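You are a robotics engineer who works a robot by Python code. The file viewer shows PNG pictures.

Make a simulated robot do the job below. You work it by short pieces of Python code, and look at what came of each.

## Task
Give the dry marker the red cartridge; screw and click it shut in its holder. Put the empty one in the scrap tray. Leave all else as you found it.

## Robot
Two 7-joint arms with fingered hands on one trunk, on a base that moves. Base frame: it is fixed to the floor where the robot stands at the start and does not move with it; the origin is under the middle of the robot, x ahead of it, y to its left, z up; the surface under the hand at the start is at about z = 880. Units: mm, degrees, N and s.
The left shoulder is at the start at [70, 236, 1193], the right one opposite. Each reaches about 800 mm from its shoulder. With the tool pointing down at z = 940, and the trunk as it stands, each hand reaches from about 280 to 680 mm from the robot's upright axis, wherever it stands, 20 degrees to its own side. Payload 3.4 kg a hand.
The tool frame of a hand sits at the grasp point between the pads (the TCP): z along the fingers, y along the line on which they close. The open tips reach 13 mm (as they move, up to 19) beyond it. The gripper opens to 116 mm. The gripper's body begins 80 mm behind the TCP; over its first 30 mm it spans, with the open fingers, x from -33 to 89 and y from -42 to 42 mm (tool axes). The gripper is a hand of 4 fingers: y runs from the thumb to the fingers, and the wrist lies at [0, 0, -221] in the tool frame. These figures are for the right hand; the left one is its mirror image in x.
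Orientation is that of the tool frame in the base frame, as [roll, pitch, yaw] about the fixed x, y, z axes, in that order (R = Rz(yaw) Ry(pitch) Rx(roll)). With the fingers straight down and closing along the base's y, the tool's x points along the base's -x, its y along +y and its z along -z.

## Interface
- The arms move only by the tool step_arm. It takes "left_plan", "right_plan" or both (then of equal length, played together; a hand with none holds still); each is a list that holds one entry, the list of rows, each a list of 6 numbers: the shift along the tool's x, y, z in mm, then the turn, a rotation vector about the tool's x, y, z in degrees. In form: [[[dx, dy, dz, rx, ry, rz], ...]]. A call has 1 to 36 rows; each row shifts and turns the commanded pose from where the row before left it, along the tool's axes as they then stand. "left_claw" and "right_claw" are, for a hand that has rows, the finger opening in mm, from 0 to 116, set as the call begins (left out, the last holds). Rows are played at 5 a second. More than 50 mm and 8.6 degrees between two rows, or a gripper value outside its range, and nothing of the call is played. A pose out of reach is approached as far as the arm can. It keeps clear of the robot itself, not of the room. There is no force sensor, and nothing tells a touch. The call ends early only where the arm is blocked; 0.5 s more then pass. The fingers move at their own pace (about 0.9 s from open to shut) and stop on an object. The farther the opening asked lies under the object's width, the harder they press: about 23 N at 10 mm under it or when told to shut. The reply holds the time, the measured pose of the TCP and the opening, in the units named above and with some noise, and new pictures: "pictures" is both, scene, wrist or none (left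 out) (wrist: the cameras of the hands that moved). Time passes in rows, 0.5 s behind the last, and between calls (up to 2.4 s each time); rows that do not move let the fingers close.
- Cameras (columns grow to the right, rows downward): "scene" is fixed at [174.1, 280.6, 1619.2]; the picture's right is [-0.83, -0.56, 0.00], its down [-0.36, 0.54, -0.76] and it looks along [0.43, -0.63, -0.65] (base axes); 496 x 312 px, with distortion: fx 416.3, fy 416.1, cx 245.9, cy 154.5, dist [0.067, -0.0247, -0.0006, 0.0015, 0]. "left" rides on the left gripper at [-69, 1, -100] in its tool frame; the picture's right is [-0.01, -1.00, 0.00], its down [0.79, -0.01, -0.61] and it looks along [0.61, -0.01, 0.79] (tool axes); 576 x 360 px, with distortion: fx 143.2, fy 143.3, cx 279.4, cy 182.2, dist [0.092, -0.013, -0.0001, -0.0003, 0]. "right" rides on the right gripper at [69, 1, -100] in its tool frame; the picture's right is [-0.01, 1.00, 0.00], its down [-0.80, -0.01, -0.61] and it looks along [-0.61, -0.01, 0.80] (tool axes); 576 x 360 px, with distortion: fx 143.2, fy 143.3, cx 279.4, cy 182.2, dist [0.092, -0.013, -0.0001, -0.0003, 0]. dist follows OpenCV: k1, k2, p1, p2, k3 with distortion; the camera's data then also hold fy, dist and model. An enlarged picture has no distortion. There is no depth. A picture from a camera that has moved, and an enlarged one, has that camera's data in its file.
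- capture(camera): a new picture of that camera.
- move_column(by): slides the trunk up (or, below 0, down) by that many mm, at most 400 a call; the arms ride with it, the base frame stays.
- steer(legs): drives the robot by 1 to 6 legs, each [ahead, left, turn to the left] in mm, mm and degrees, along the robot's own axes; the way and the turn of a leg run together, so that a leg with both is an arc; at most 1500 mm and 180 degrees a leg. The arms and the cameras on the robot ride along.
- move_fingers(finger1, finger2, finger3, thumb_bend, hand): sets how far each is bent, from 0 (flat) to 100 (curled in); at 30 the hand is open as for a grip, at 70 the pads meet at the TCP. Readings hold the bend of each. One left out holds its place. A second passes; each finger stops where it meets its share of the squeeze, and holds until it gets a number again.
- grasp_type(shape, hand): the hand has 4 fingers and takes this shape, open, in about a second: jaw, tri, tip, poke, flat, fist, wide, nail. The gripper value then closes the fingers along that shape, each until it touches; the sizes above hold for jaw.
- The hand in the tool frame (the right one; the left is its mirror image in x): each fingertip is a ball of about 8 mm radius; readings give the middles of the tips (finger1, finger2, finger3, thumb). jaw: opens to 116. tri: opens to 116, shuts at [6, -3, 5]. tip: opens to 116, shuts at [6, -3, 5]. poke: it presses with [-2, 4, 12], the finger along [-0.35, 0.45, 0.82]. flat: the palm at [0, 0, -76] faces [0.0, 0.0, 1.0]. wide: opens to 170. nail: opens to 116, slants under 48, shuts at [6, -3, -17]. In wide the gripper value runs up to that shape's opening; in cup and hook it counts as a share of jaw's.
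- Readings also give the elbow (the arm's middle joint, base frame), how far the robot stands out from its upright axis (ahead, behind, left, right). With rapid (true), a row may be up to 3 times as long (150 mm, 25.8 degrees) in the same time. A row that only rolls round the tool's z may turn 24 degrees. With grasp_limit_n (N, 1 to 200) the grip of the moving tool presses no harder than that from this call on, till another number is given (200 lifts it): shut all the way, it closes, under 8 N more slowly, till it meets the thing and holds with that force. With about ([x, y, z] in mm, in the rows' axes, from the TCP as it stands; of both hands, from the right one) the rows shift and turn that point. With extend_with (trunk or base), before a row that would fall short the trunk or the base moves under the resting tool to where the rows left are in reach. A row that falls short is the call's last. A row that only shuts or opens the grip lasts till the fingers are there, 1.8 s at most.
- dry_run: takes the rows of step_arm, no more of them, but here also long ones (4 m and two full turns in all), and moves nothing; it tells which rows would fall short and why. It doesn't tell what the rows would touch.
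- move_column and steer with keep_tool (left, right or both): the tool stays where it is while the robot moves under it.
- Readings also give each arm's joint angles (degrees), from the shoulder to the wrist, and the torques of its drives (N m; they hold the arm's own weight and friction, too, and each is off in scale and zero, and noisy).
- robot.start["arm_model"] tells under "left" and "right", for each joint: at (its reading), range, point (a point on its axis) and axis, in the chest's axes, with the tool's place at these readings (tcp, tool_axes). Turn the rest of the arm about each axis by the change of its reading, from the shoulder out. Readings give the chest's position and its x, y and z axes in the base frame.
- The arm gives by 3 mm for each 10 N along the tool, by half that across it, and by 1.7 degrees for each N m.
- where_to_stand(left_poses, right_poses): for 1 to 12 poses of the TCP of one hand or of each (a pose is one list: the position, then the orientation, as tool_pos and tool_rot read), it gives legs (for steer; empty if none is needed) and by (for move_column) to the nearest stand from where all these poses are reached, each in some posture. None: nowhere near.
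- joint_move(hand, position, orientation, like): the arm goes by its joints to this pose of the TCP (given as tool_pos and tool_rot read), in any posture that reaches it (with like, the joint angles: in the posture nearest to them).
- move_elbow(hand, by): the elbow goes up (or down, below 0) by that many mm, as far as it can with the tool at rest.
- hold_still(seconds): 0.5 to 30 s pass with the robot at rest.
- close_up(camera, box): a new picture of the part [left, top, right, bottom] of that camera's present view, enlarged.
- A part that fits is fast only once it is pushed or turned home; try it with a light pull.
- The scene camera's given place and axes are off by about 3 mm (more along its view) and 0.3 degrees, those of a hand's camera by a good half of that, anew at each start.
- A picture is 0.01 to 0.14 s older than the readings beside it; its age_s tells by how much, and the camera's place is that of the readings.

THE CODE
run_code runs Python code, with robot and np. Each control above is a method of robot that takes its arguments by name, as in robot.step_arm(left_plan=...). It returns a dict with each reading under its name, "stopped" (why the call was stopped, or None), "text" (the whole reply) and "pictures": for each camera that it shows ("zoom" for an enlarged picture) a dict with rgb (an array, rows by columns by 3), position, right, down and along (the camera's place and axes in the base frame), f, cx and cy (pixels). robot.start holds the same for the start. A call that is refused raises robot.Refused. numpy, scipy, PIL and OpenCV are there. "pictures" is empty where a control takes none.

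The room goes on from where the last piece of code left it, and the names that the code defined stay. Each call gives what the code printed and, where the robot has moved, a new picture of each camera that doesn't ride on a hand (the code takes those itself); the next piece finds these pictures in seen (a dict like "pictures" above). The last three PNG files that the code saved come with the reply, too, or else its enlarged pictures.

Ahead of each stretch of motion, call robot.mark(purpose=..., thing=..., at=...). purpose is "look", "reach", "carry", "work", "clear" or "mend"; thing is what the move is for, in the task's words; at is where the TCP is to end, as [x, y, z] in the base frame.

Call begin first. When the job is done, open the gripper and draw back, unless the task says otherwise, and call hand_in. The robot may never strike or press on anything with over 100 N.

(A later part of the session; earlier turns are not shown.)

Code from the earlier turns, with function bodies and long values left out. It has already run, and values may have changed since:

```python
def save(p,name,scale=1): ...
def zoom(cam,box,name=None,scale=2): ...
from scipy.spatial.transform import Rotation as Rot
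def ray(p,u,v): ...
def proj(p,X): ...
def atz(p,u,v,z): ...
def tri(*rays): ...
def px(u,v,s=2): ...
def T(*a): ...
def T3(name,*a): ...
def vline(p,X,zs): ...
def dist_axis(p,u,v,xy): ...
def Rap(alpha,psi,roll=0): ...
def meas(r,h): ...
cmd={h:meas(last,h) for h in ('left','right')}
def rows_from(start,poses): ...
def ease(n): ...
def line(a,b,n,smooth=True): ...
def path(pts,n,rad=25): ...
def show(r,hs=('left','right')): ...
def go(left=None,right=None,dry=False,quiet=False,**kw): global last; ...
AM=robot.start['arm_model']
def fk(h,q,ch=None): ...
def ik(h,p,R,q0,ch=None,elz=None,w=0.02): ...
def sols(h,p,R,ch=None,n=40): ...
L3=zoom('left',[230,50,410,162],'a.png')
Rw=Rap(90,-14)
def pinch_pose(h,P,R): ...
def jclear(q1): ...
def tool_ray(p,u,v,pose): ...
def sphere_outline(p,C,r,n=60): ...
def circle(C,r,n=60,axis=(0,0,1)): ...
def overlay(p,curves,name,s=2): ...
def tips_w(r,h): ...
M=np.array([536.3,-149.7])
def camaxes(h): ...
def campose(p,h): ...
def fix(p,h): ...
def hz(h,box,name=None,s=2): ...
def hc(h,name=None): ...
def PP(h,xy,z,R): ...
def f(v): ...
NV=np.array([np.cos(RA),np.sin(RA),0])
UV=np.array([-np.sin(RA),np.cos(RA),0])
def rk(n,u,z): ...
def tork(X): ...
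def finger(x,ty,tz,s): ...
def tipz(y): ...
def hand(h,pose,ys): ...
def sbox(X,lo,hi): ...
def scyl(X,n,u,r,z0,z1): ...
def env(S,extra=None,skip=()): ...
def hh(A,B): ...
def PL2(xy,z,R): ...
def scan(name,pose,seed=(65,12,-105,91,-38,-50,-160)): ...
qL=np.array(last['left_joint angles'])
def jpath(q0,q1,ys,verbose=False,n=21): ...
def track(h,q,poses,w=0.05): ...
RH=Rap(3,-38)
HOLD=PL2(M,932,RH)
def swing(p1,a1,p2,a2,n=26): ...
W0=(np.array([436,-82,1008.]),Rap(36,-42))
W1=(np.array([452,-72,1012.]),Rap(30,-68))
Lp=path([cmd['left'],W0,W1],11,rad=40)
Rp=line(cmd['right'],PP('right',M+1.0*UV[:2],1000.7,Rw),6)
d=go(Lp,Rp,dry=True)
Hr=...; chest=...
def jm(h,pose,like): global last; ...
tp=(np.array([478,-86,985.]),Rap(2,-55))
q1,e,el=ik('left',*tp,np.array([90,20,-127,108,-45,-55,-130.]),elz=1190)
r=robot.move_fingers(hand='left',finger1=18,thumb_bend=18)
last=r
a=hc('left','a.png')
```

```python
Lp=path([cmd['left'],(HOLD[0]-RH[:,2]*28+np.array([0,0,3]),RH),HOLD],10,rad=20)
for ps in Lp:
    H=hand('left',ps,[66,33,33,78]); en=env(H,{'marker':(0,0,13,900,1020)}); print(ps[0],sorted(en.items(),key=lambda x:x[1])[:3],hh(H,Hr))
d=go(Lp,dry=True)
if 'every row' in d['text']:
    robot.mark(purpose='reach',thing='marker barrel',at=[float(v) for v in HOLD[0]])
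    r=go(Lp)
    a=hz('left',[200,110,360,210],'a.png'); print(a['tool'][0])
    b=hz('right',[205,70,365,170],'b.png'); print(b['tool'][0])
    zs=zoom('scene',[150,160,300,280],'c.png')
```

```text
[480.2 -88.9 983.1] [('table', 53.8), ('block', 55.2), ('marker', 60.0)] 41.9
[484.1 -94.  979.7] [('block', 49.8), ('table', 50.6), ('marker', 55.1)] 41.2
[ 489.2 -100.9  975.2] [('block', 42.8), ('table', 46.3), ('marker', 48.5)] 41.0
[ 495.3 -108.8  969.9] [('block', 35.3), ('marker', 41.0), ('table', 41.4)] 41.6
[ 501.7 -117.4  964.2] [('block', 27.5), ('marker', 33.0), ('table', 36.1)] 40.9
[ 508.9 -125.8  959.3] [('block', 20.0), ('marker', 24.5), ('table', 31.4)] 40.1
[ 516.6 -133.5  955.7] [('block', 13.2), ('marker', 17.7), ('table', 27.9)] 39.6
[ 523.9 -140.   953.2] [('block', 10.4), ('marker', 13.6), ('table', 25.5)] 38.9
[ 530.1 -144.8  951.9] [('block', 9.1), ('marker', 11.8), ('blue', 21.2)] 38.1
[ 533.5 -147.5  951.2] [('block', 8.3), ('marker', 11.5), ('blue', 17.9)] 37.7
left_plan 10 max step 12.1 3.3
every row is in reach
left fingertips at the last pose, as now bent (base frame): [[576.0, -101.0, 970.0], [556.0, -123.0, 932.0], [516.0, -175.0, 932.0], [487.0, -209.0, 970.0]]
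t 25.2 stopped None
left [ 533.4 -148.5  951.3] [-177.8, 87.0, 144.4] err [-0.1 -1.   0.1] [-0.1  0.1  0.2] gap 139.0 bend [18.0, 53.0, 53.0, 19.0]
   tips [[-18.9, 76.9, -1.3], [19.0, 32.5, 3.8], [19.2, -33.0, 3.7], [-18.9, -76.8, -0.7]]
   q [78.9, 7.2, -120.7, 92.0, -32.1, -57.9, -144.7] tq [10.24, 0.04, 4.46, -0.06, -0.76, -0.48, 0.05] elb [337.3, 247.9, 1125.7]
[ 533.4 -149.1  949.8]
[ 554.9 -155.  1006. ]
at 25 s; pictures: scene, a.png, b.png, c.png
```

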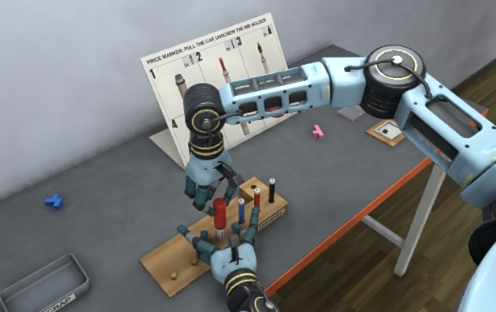

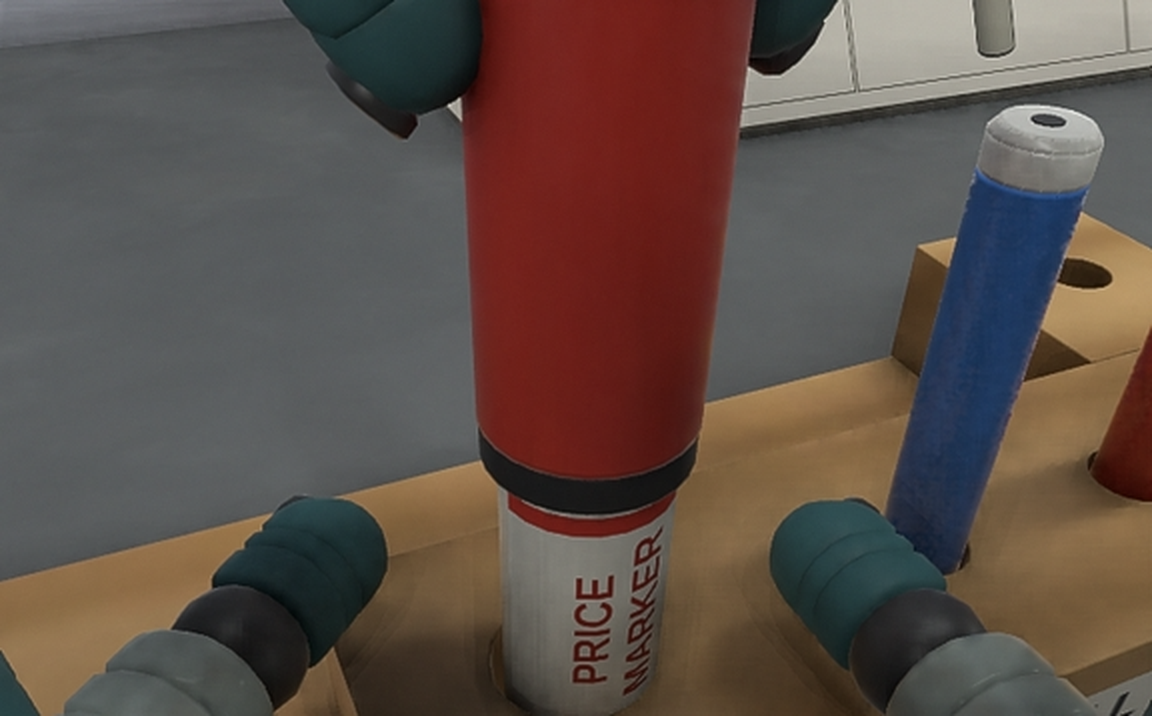

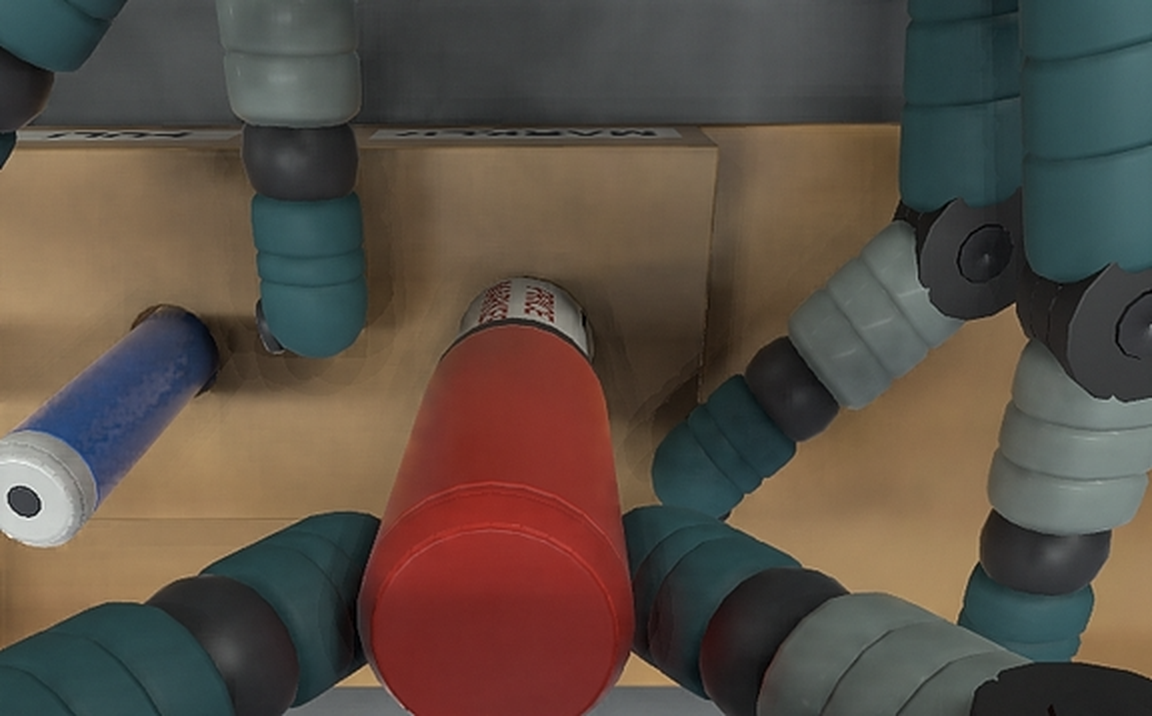

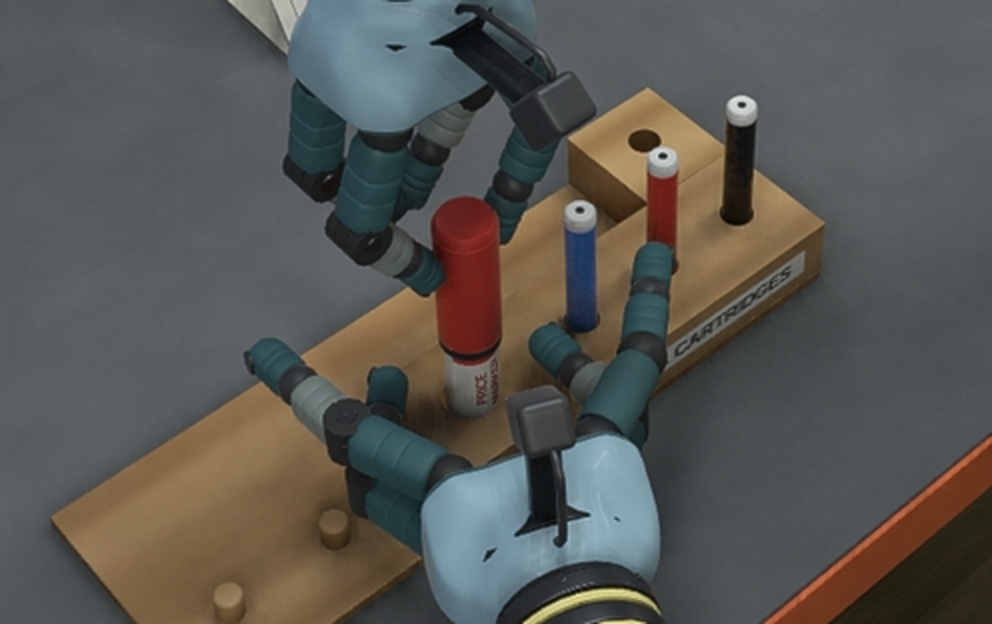

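```python
t1=atz(b,*px(313,305),931); t2=atz(b,*px(703,468),931); mid=(t1+t2)/2
print(t1,t2,mid,np.linalg.norm(t1-t2))
print([t for t in tips_w(last,'left')])
def cyl_axis_offset(p,pairs,xy):
    for (u1,v1),(u2,v2) in pairs:
        d1,z1=dist_axis(p,u1,v1,xy); d2,z2=dist_axis(p,u2,v2,xy); print('  lateral',round((d1+d2)/2,2),'dia',round(abs(d1-d2),2),'z',z1,z2)
print('left cam'); cyl_axis_offset(a,[((501,560),(668,560)),((477,400),(707,400)),((465,150),(737,150))],M)
print('right cam'); cyl_axis_offset(b,[((440,365),(597,365)),((380,520),(622,520))],M)
print('ring front',atz(b,*px(522,320),951),'hole front',atz(b,*px(527,276),915),'cap top',atz(b,*px(495,630),1019))
```

```text
[ 517.7 -178.6  931. ] [ 558.1 -124.8  931. ] [ 537.9 -151.7  931. ] 67.33319184709329
[array([580.3, -87.5, 970.1]), array([ 555.5, -124.6,  932.1]), array([ 515.3, -176.3,  932. ]), array([ 486.6, -209.3,  970.4])]
left cam
  lateral -2.46 dia 21.46 z 932.0 933.3
  lateral -2.79 dia 25.96 z 956.9 958.2
  lateral -2.93 dia 25.88 z 985.4 986.4
right cam
  lateral -1.09 dia 24.96 z 939.8 932.5
  lateral -2.07 dia 26.93 z 1001.6 994.0
ring front [ 523.5 -146.7  951. ] hole front [ 525.1 -146.7  915. ] cap top [ 533.8 -151.3 1019. ]
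at 25 s; pictures: none, as the robot has not moved
```

```python
robot.mark(purpose='work',thing='marker barrel',at=[float(v) for v in HOLD[0]])
r=robot.move_fingers(hand='left',finger2=72,finger3=72); last=r; show(r)
a=hz('left',[200,120,360,220],'a.png'); print(a['tool'][0])
b=hz('right',[205,70,365,170],'b.png'); print(b['tool'][0])
```

```text
t 26.3 stopped None
left [ 533.3 -148.4  951.3] [-177.6, 86.9, 144.5] err [-0.2 -0.9  0.1] [-0.   0.2  0.1] gap 139.0 bend [18.0, 64.0, 64.0, 19.0]
   tips [[-18.9, 76.9, -1.3], [19.1, 16.4, 6.1], [19.3, -16.3, 6.1], [-18.9, -76.8, -0.7]]
   q [78.9, 7.2, -120.7, 92.0, -32.1, -58.0, -144.7] tq [10.24, -0.34, 4.47, -0.14, -0.7, -0.43, 0.04] elb [337.3, 247.9, 1125.7]
right [ 555.7 -153.9 1005.1] [-179.8, 0.0, 166.0] err [ 0.7 -0.6 -0.1] [-0.2  0.  -0. ] gap 15.3 bend [65.0, 72.0, 72.0, 62.0]
   tips [[19.4, 16.4, 4.3], [-18.7, 3.7, 3.4], [-18.6, -5.2, 2.5], [17.2, -17.8, 3.5]]
   q [107.4, 28.5, -110.5, 76.4, -72.3, 82.3, 148.0] tq [13.33, -0.02, 5.17, -2.13, -0.17, 0.04, -0.05] elb [313.9, -344.7, 1261.0]
[ 533.3 -148.8  949.9]
[ 554.9 -154.9 1006. ]
at 26 s; pictures: scene, a.png, b.png
```

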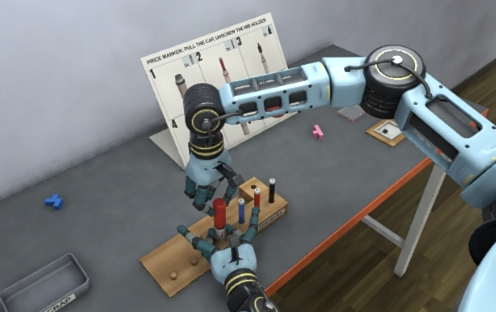

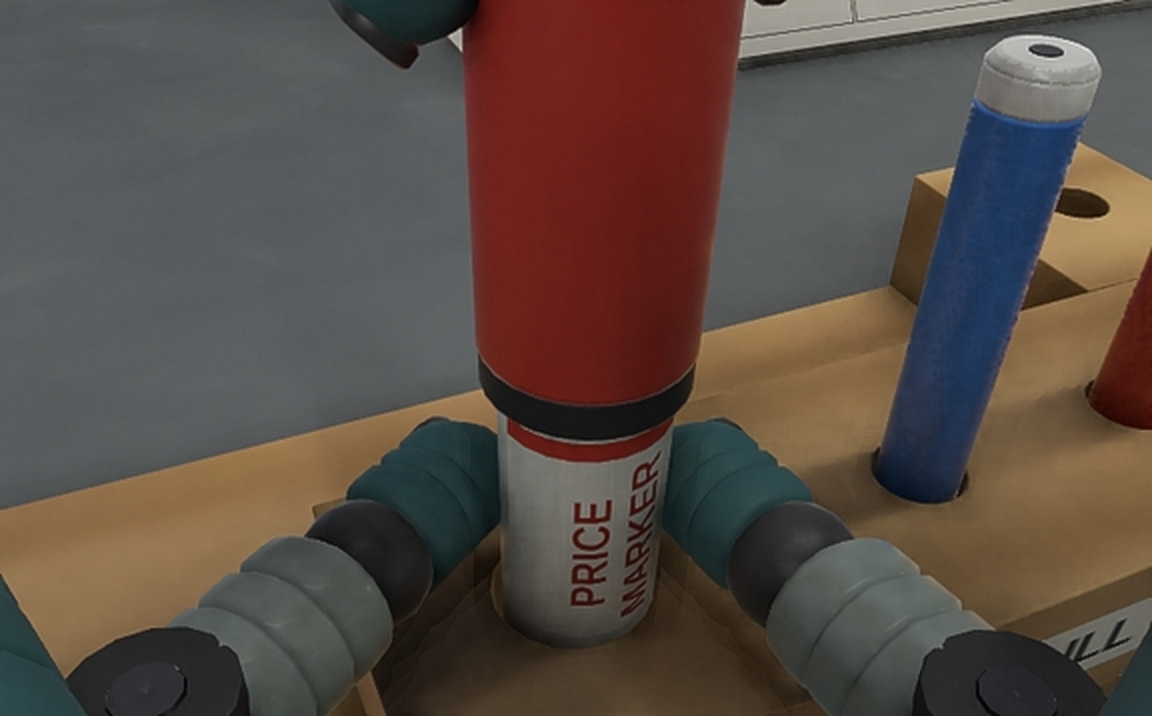

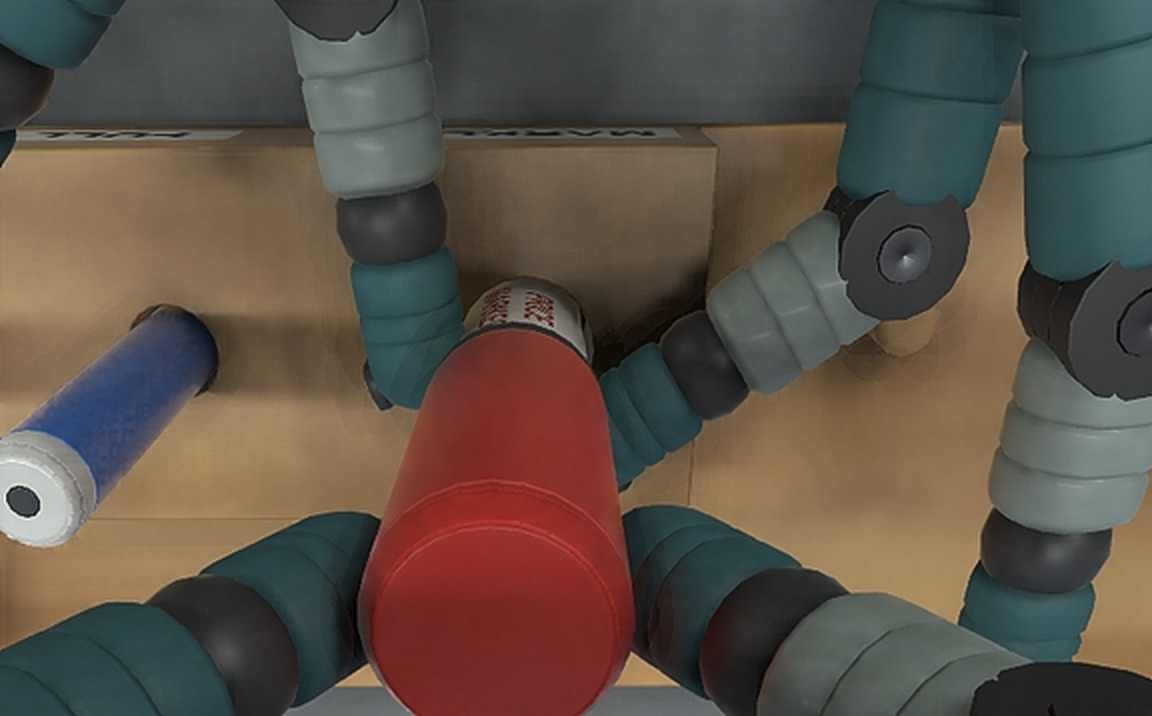

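```python
up=lambda h,dz:(cmd[h][0]+np.array([0,0,dz]),cmd[h][1])
robot.mark(purpose='work',thing='marker cap',at=[float(v) for v in up('right',18)[0]])
r=go(right=line(cmd['right'],up('right',18),7)); show(r,['left'])
a=hz('left',[190,95,370,207],'a.png'); print(a['tool'][0])
b=hz('right',[205,70,365,170],'b.png'); print(b['tool'][0])
```

```text
t 28.3 stopped None
right [ 555.4 -153.2 1021.6] [-179.9, 0.1, 166.0] err [ 0.4  0.1 -1.6] [-0.1 -0.1 -0. ] gap 15.2 bend [65.0, 72.0, 72.0, 62.0]
   tips [[19.4, 16.4, 4.3], [-18.7, 3.7, 3.4], [-18.6, -5.2, 2.5], [17.2, -17.8, 3.5]]
   q [108.9, 28.7, -109.7, 76.4, -71.7, 84.0, 148.0] tq [16.28, -0.09, 6.48, -2.8, -0.25, 0.21, -0.01] elb [311.1, -344.2, 1265.3]
t 28.3 stopped None
left [ 535.8 -149.6  953.1] [-178.3, 87.2, 143.7] err [ 2.3 -2.1  1.9] [-0.2 -0.1  0. ] gap 139.0 bend [18.0, 65.0, 65.0, 19.0]
   tips [[-18.9, 76.9, -1.3], [19.5, 14.7, 6.4], [19.2, -15.5, 6.3], [-18.9, -76.8, -0.7]]
   q [79.0, 7.2, -120.6, 91.9, -32.2, -57.9, -144.7] tq [7.19, -0.24, 2.1, 0.4, 0.28, 0.2, 0.06] elb [338.3, 246.9, 1126.1]
[ 533.4 -148.2  952.5]
[ 554.8 -153.9 1023.3]
at 28 s; pictures: scene, a.png, b.png
```

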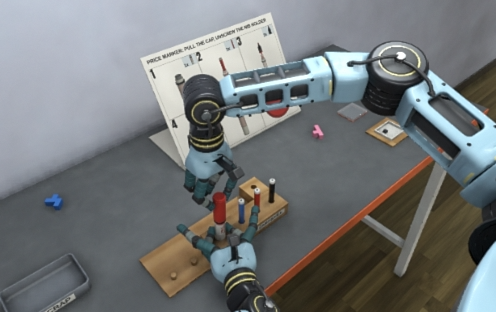

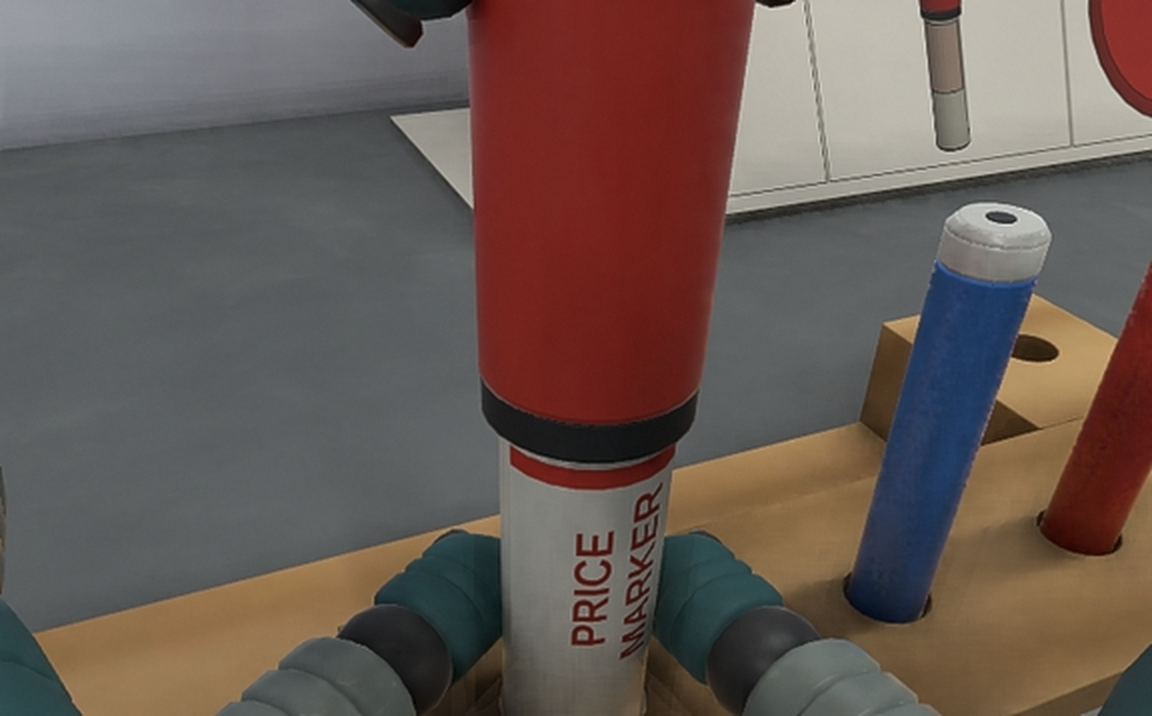

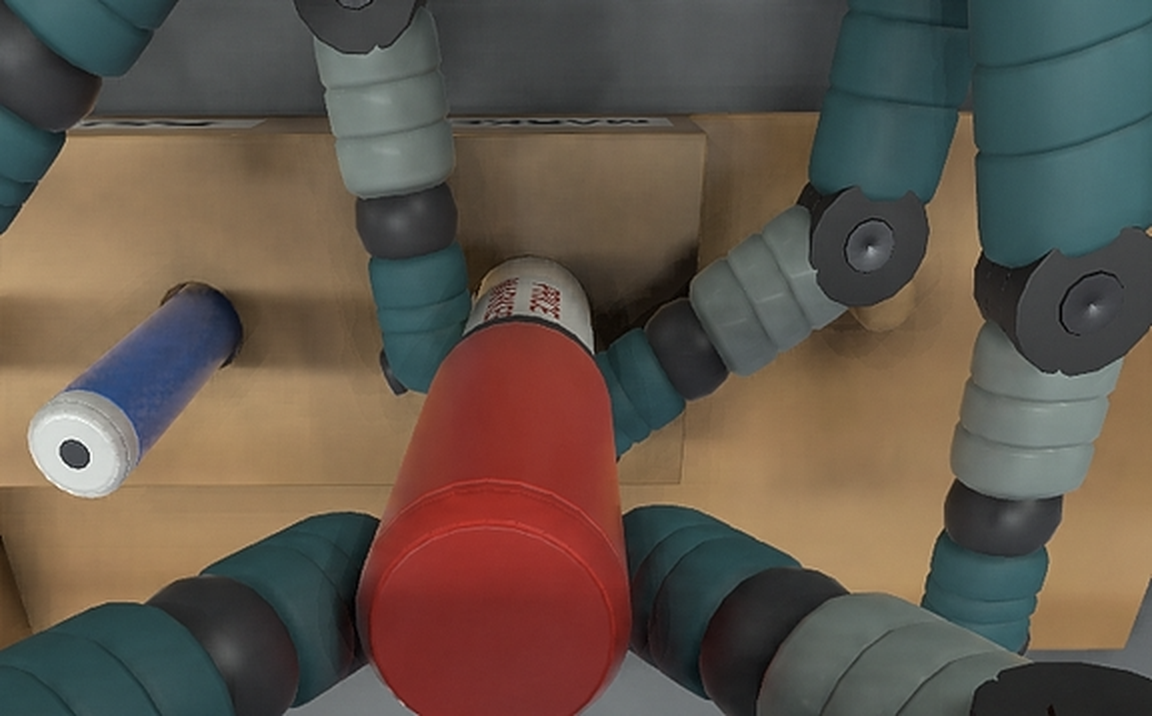

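```python
def jac(h,q):
    m=AM[h]; R=np.eye(3); t=np.zeros(3); ax=[]; pts=[]
    for i in range(7):
        a=np.array(m['axis'][i]); a=a/np.linalg.norm(a); p=np.array(m['point'][i])
        pts.append(R@p+t+chest); ax.append(R@a)
        Ri=Rot.from_rotvec(a*np.radians(q[i]-m['at'][i])).as_matrix(); t=t+R@(p-Ri@p); R=R@Ri
    return np.array(ax),np.array(pts)
def force(h,r,tau0,P):
    ax,pts=jac(h,r[h+'_joint angles']); J=np.cross(ax,(np.array(P)-pts)/1000)
    dt=np.array(r[h+'_joint torques'])-tau0; w=1/np.array([.3,.3,.15,.2,.05,.06,.03])
    return np.linalg.lstsq(J*w[:,None],dt*w,rcond=None)[0]
tL0=np.array([10.24,-0.15,4.46,-0.1,-0.73,-0.45,0.045]); tR0=np.array([13.4,-0.1,5.15,-2.15,-0.17,0,-0.05])
print('force the hands exert: left',force('left',last,tL0,[*M,934]),'right',force('right',last,tR0,[*M,1018]))
r=robot.hold_still(seconds=1.0); last=r; show(r)
print('force the hands exert: left',force('left',last,tL0,[*M,934]),'right',force('right',last,tR0,[*M,1018]))
a2=hz('left',[190,95,370,207],'a.png'); print(a2['tool'][0])
```

```text
force the hands exert: left [-0.9  0.9 -5.5] right [-0.1 -0.8  5.6]
t 29.3 stopped None
left [ 535.8 -149.7  953. ] [-178.4, 87.2, 143.7] err [ 2.3 -2.2  1.8] [-0.2 -0.1  0.1] gap 139.0 bend [18.0, 65.0, 65.0, 19.0]
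   tips [[-18.9, 76.9, -1.3], [19.5, 14.7, 6.4], [19.2, -15.5, 6.3], [-18.9, -76.8, -0.7]]
   q [79.0, 7.2, -120.6, 91.9, -32.2, -57.9, -144.7] tq [7.62, -0.26, 1.87, 0.4, 0.28, 0.22, 0.01] elb [338.3, 246.9, 1126.1]
right [ 555.4 -153.1 1021.8] [-179.9, 0.1, 166.0] err [ 0.4  0.2 -1.4] [-0.1 -0.1 -0. ] gap 15.2 bend [65.0, 72.0, 72.0, 62.0]
   tips [[19.4, 16.4, 4.3], [-18.7, 3.7, 3.4], [-18.6, -5.2, 2.5], [17.2, -17.8, 3.5]]
   q [109.0, 28.6, -109.7, 76.4, -71.6, 84.0, 148.0] tq [15.61, 0.47, 6.35, -2.96, -0.26, 0.16, -0.03] elb [311.3, -344.5, 1267.3]
force the hands exert: left [-1.1  1.1 -5.6] right [ 0.1 -0.8  4.9]
[ 533.4 -148.2  952.4]
at 29 s; pictures: scene, a.png
```

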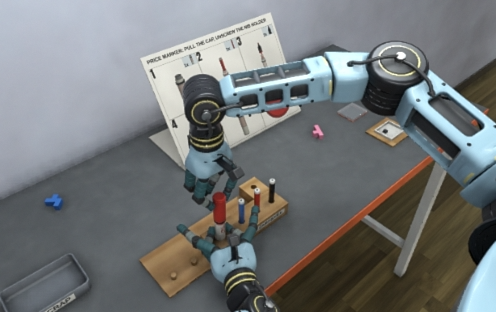

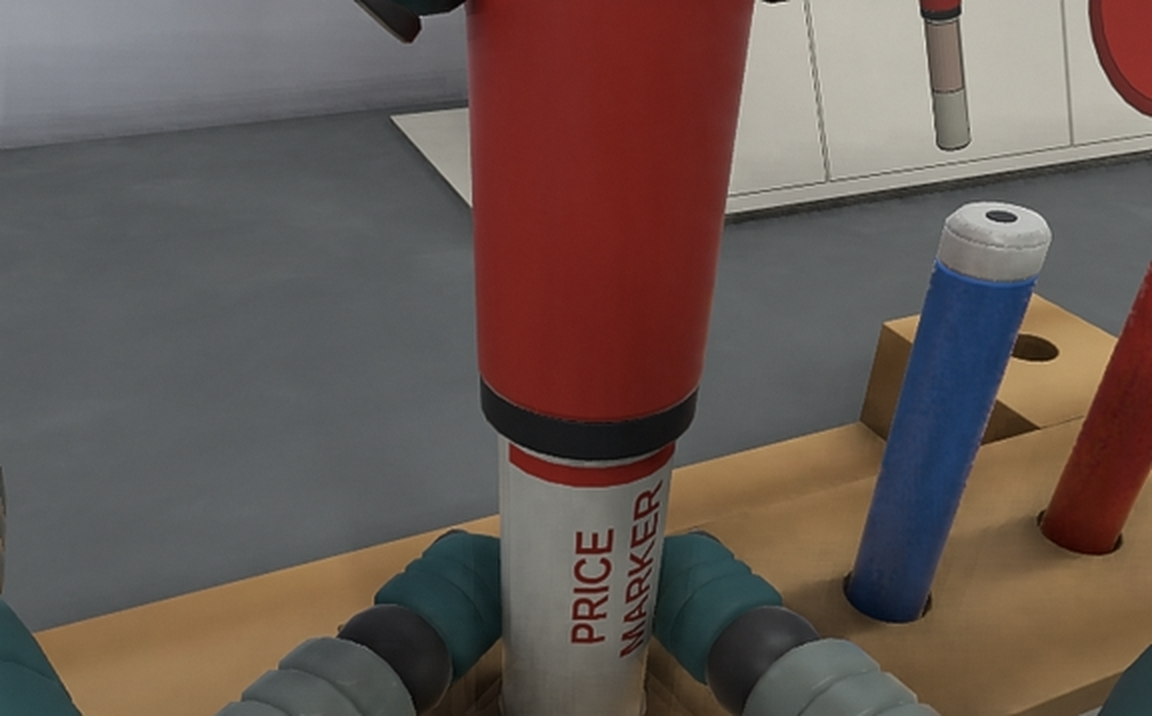

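```python
robot.mark(purpose='mend',thing='marker barrel',at=[float(v) for v in HOLD[0]])
r=robot.move_fingers(hand='left',finger2=90,finger3=90); last=r; show(r)
print('force the hands exert: left',force('left',last,tL0,[*M,934]),'right',force('right',last,tR0,[*M,1018]))
a2=hz('left',[190,95,370,207],'a.png'); print(a2['tool'][0])
b=hz('right',[245,85,315,129],'b.png')
zs=zoom('scene',[190,185,255,255],'c.png')
```

```text
t 30.7 stopped None
left [ 535.9 -150.1  952.8] [-178.4, 87.2, 143.5] err [ 2.4 -2.6  1.6] [-0.2 -0.1 -0.1] gap 139.0 bend [18.0, 65.0, 65.0, 19.0]
   tips [[-18.9, 76.9, -1.3], [19.5, 14.7, 6.4], [19.2, -15.5, 6.3], [-18.9, -76.8, -0.7]]
   q [78.9, 7.1, -120.6, 91.8, -32.3, -57.9, -144.6] tq [7.63, -0.26, 2.29, 0.52, 0.21, 0.02, 0.09] elb [337.2, 240.7, 1124.2]
right [ 555.4 -153.4 1022.1] [-179.9, 0.1, 166.0] err [ 0.4 -0.1 -1.1] [-0.1 -0.1 -0. ] gap 15.0 bend [65.0, 72.0, 72.0, 62.0]
   tips [[19.2, 15.6, 4.5], [-18.7, 3.7, 3.4], [-18.6, -5.2, 2.5], [19.1, -17.7, 3.7]]
   q [109.0, 28.6, -109.7, 76.3, -71.6, 84.1, 147.9] tq [15.24, -0.05, 6.03, -2.86, -0.27, 0.06, -0.03] elb [311.3, -344.5, 1267.3]
force the hands exert: left [-1.6  1.8 -4.6] right [ 0.4 -0.5  3.6]
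[ 533.4 -148.6  952.2]
at 31 s; pictures: scene, a.png, b.png, c.png
```

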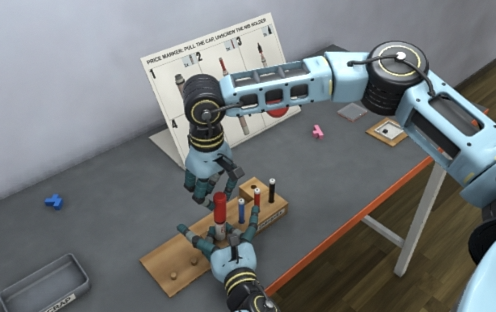

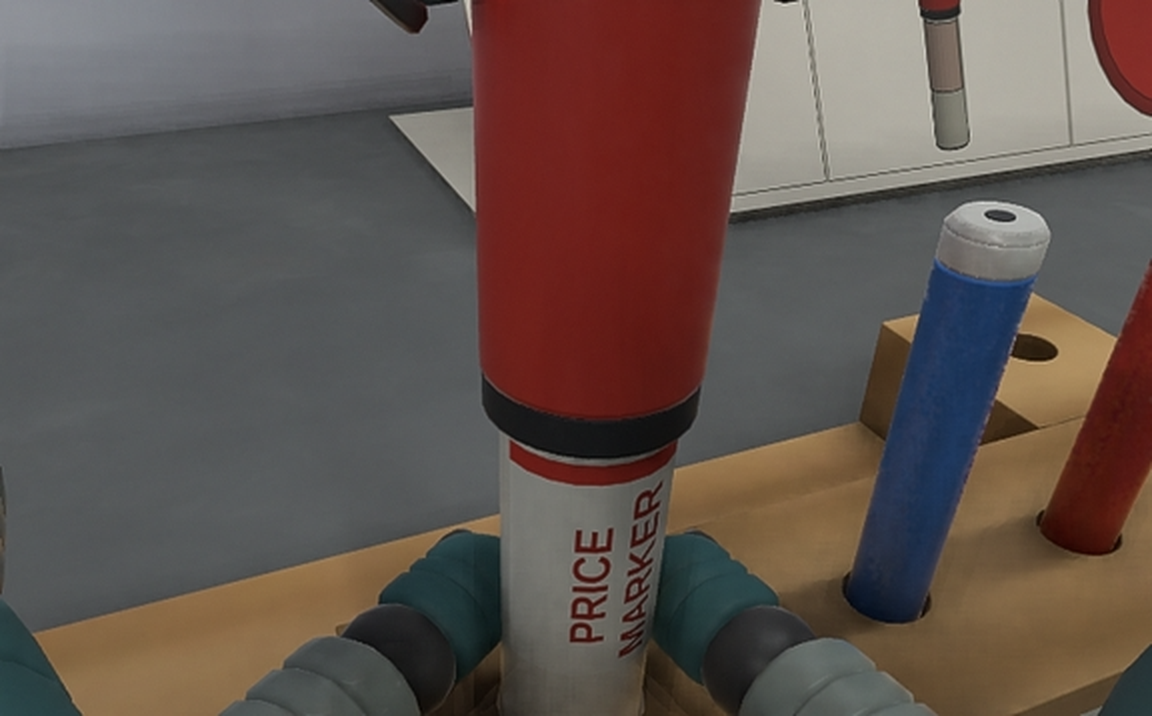

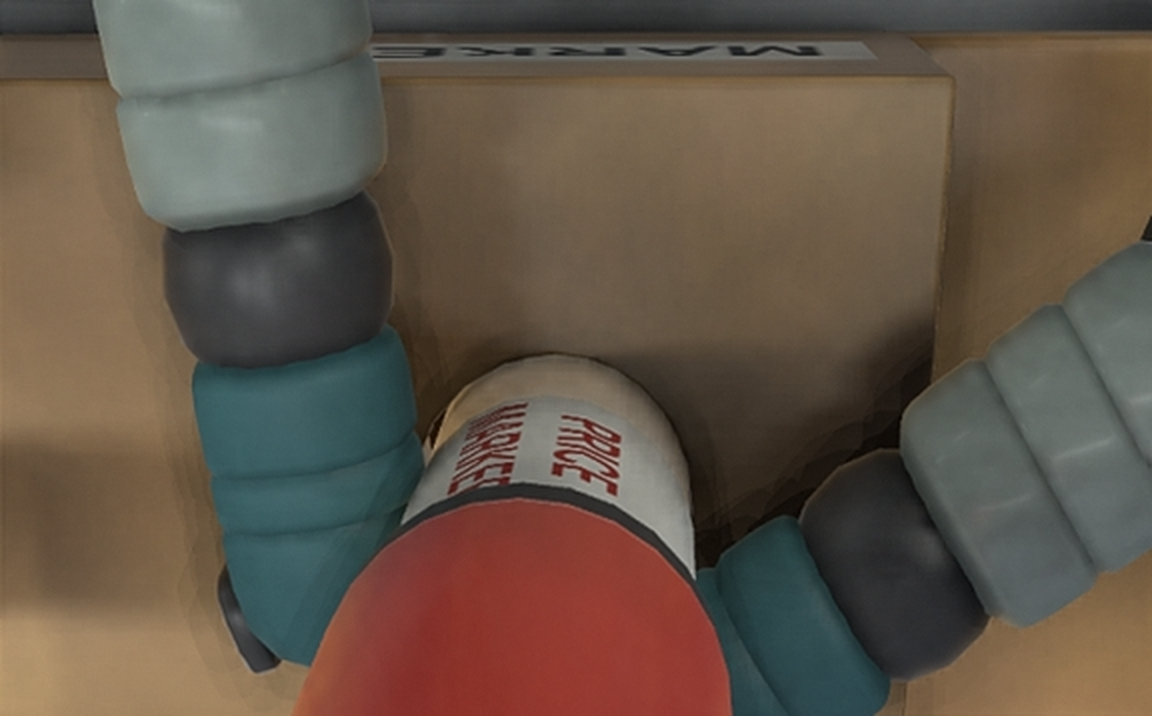

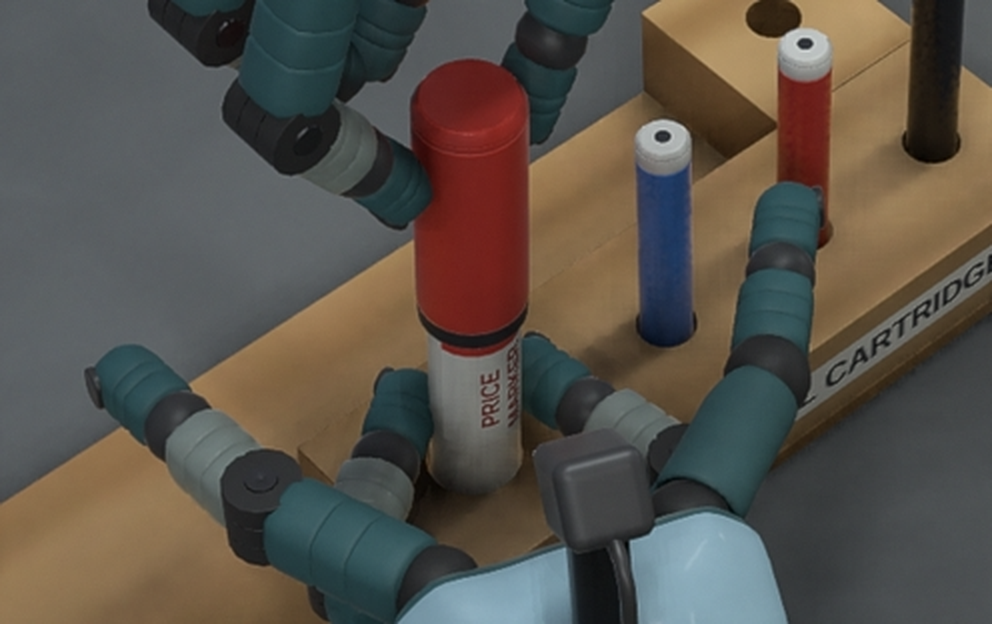

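```python
def on_cyl(p,u,v,xy,R):
    o,d=ray(p,*px(u,v)); q=o[:2]-np.array(xy); A=d[:2]@d[:2]; B=q@d[:2]; C=q@q-R*R
    t=(-B-np.sqrt(max(B*B-A*C,0)))/A; return o+t*d
print('seated ring',on_cyl(L3,372,451,[536,-150.5],12.9),on_cyl(L3,372,467,[536,-150.5],12.9))
print('now ring',on_cyl(a2,592,419,[534.8,-151.5],12.9),on_cyl(a2,592,457,[534.8,-151.5],12.9))
RH0=Rap(0,-38)
G4=(np.array([M[0],M[1],948.5])-RH0[:,2]*(4.5+2.2),RH0)
print(G4[0],cmd['left'][0])
H=hand('left',G4,[28,28,28,28]); print(env(H),env(hand('left',G4,[15]*4)))
robot.mark(purpose='mend',thing='marker barrel',at=[float(v) for v in G4[0]])
Lp=[cmd['left']]+line(cmd['left'],G4,5); Rp=[cmd['right']]+line(cmd['right'],PP('right',M+1.0*UV[:2],1028,Rw),5)
r=go(Lp,Rp,left_claw=38)
a=hz('left',[190,105,370,217],'a.png'); print(a['tool'][0])
b=hz('right',[215,70,345,151],'b.png'); print(b['tool'][0])
zs=zoom('scene',[180,175,265,260],'c.png')
```

```text
seated ring [ 524.5 -144.6  954.9] [ 524.4 -144.8  950.5]
now ring [ 524.8 -143.4  971.5] [ 524.7 -143.5  966.6]
[ 531.  -145.6  948.5] [ 533.5 -147.5  951.2]
{'table': 15.5, 'board': 30.0, 'block': 5.0, 'peg1': 21.4, 'peg2': 47.2, 'blue': 23.0, 'red': 66.7, 'black': 111.3} {'table': 15.5, 'board': 30.0, 'block': 4.6, 'peg1': 22.7, 'peg2': 53.7, 'blue': 32.9, 'red': 76.1, 'black': 118.2}
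t 33.1 stopped None
left [ 531.3 -145.8  947.4] [130.1, 89.8, 92.0] err [ 0.3 -0.2 -1.1] [ 0.2  0.  -0.1] gap 38.5 bend [57.0, 57.0, 57.0, 57.0]
   tips [[-18.8, 27.8, 4.7], [19.1, 26.7, 4.6], [19.3, -26.8, 3.7], [-18.8, -28.1, 4.5]]
   q [77.0, 7.1, -121.5, 90.8, -36.9, -60.0, -142.5] tq [9.47, -1.69, 3.94, -0.78, -0.75, -0.58, 0.1] elb [334.0, 243.8, 1116.8]
right [ 553.7 -155.3 1033. ] [-179.8, 0.0, 166.0] err [-1.3 -2.   0.5] [-0.2  0.  -0. ] gap 15.0 bend [65.0, 72.0, 72.0, 62.0]
   tips [[19.2, 15.6, 4.5], [-18.7, 3.7, 3.4], [-18.6, -5.2, 2.5], [19.1, -17.7, 3.7]]
   q [109.8, 28.4, -109.2, 75.5, -71.0, 85.5, 147.4] tq [13.75, -0.74, 5.35, -2.48, -0.04, 0.0, -0.08] elb [313.8, -342.7, 1270.6]
[ 530.8 -144.6  948.2]
[ 554.5 -155.5 1034.4]
at 33 s; pictures: scene, a.png, b.png, c.png
```

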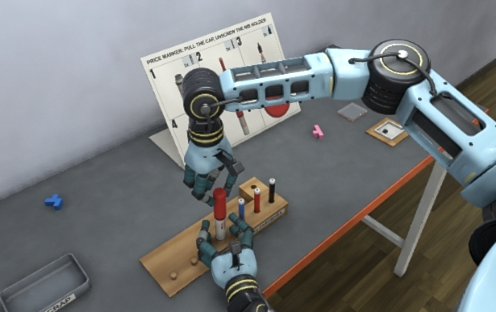

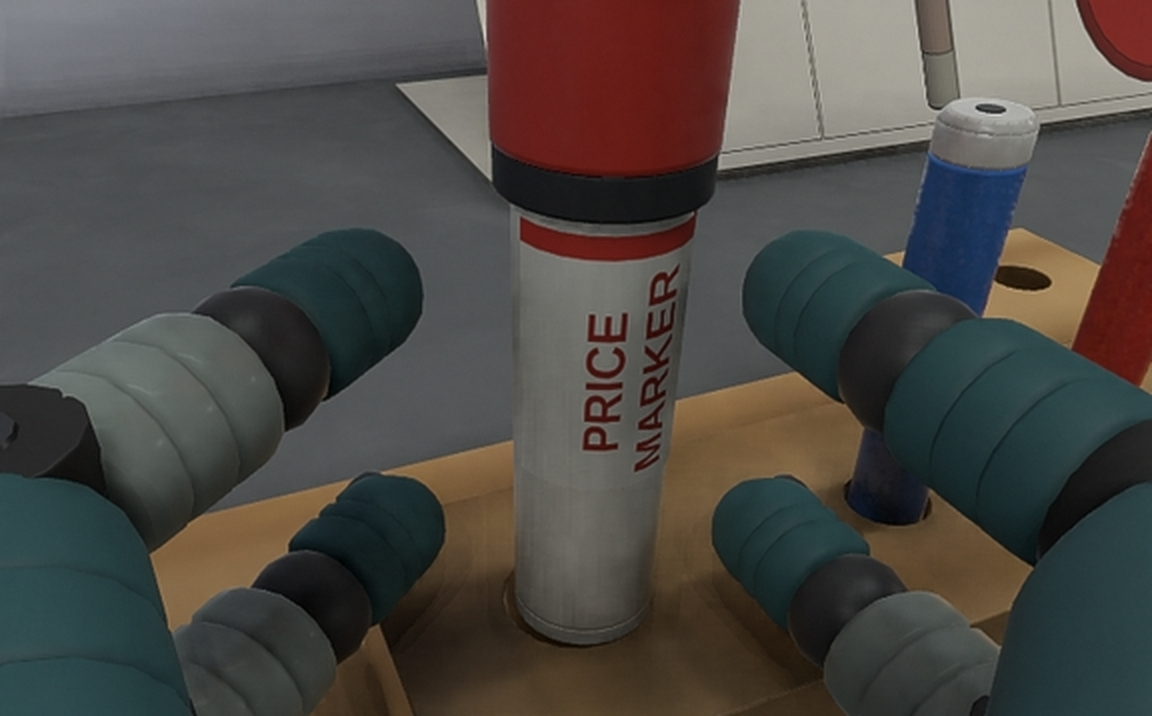

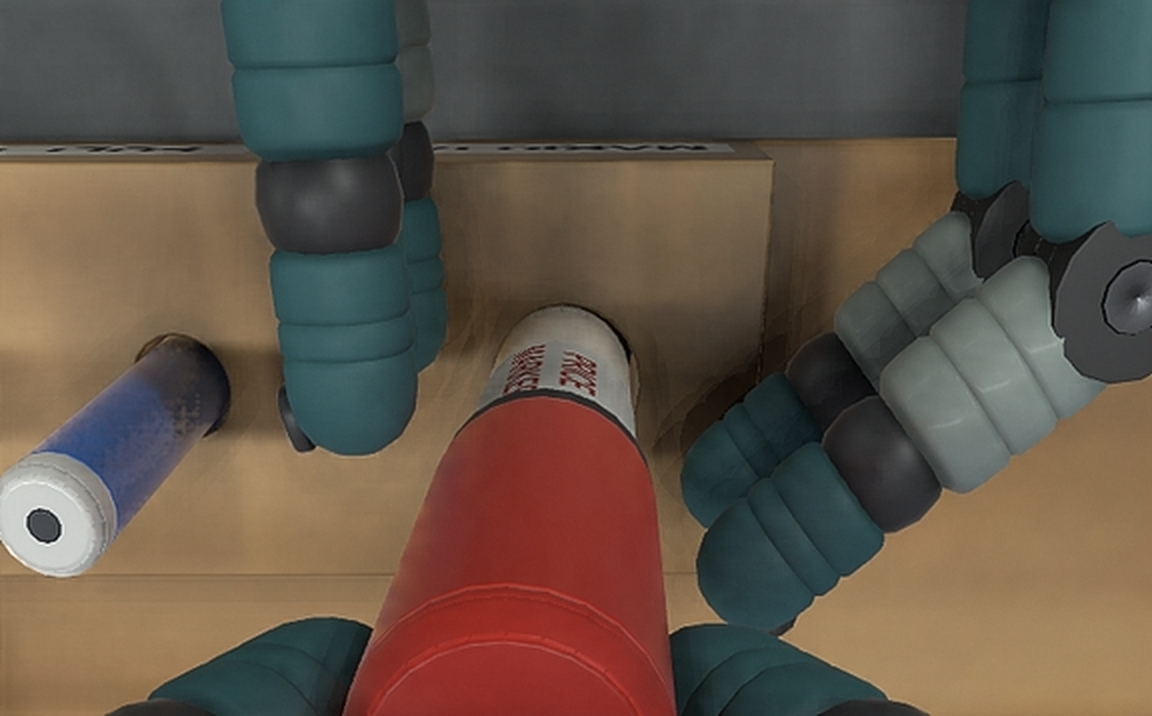

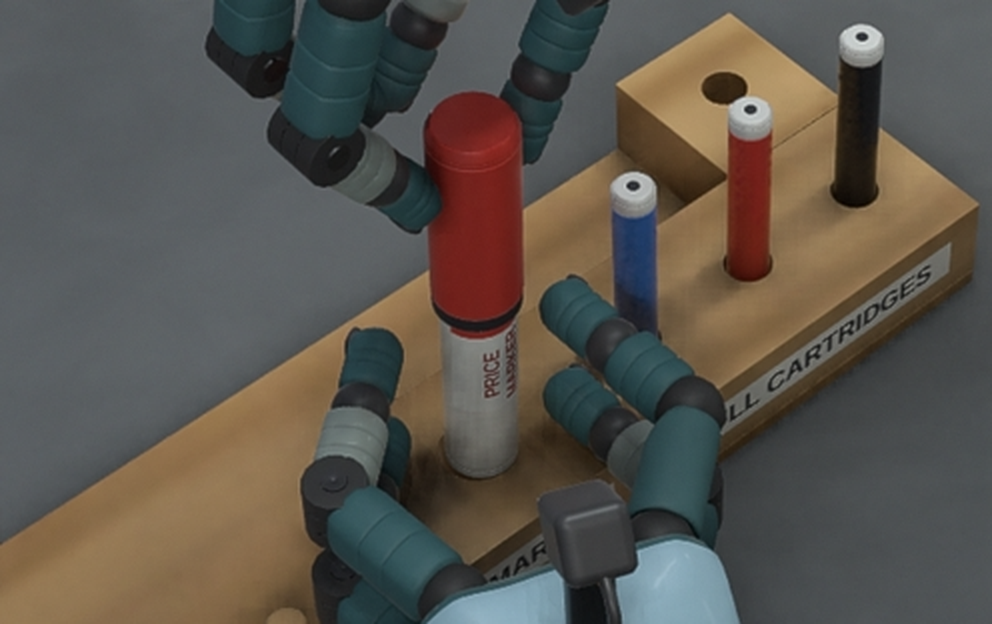

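```python
robot.mark(purpose='work',thing='marker barrel',at=[float(v) for v in G4[0]])
Rp=line(cmd['right'],PP('right',M+2.5*UV[:2]+0.5*NV[:2],1028,Rw),3)
r=go([cmd['left']]*10,Rp,left_claw=0)
tL0=np.array(r['left_joint torques']); tR1=np.array(r['right_joint torques'])
a=hz('left',[190,105,370,217],'a.png'); print(a['tool'][0])
robot.mark(purpose='work',thing='marker cap',at=[float(v) for v in up('right',10)[0]])
r=go(right=line(cmd['right'],up('right',10),4)); show(r,['left'])
print('force the hands exert: left',force('left',last,tL0,[*M,948]),'right',force('right',last,tR0,[*M,1038]))
a2=hz('left',[190,105,370,217],'b.png'); print(a2['tool'][0])
zs=zoom('scene',[180,175,265,260],'c.png')
```

```text
t 36.4 stopped None
left [ 531.2 -144.5  949.6] [122.5, 89.8, 84.6] err [0.2 1.1 1.1] [ 0.2 -0.   0.1] gap 17.7 bend [66.0, 66.0, 65.0, 64.0]
   tips [[-18.3, 13.8, 4.1], [19.2, 15.5, 3.9], [19.0, -14.9, 4.0], [-19.3, -16.3, 4.1]]
   q [77.1, 7.0, -121.5, 90.7, -36.8, -60.0, -142.7] tq [9.31, -2.16, 4.18, 1.0, -1.02, -0.3, 0.11] elb [334.8, 247.2, 1116.3]
right [ 555.3 -153.  1033.2] [-179.9, -0.1, 165.8] err [-0.5 -1.   0.7] [-0.1  0.1 -0.2] gap 15.1 bend [65.0, 72.0, 72.0, 62.0]
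   tips [[19.2, 15.6, 4.5], [-18.7, 3.7, 3.4], [-18.6, -5.2, 2.5], [19.1, -17.7, 3.7]]
   q [109.6, 28.0, -109.2, 75.0, -70.9, 85.6, 147.5] tq [12.56, -0.14, 4.62, -2.15, -0.3, -0.11, -0.11] elb [314.6, -341.4, 1272.6]
[ 532.4 -145.1  948.4]
t 37.8 stopped None
right [ 555.7 -153.9 1042.7] [-179.9, 0.0, 166.0] err [-0.1 -1.9  0.2] [-0.1  0.  -0. ] gap 15.1 bend [65.0, 72.0, 72.0, 62.0]
   tips [[19.2, 15.6, 4.5], [-18.7, 3.7, 3.4], [-18.6, -5.2, 2.5], [19.1, -17.7, 3.7]]
   q [110.3, 27.6, -108.6, 74.1, -70.5, 86.7, 147.0] tq [13.2, -0.81, 5.08, -2.46, -0.15, -0.21, -0.04] elb [313.6, -340.6, 1274.6]
t 37.8 stopped None
left [ 530.5 -146.2  948.2] [134.0, 89.8, 96.1] err [-0.5 -0.6 -0.3] [0.2 0.  0.1] gap 17.8 bend [66.0, 66.0, 65.0, 64.0]
   tips [[-18.3, 13.8, 4.1], [19.2, 15.5, 3.9], [19.0, -14.9, 4.0], [-19.1, -15.6, 3.8]]
   q [77.1, 7.1, -121.5, 90.8, -36.9, -60.0, -142.5] tq [8.8, 0.05, 3.27, 0.17, -0.36, -0.12, -0.05] elb [337.0, 247.7, 1118.6]
force the hands exert: left [ 2.5  0.2 -3. ] right [ 0.6  0.7 -0.7]
[ 530.7 -145.9  947.9]
at 38 s; pictures: scene, a.png, b.png, c.png
```

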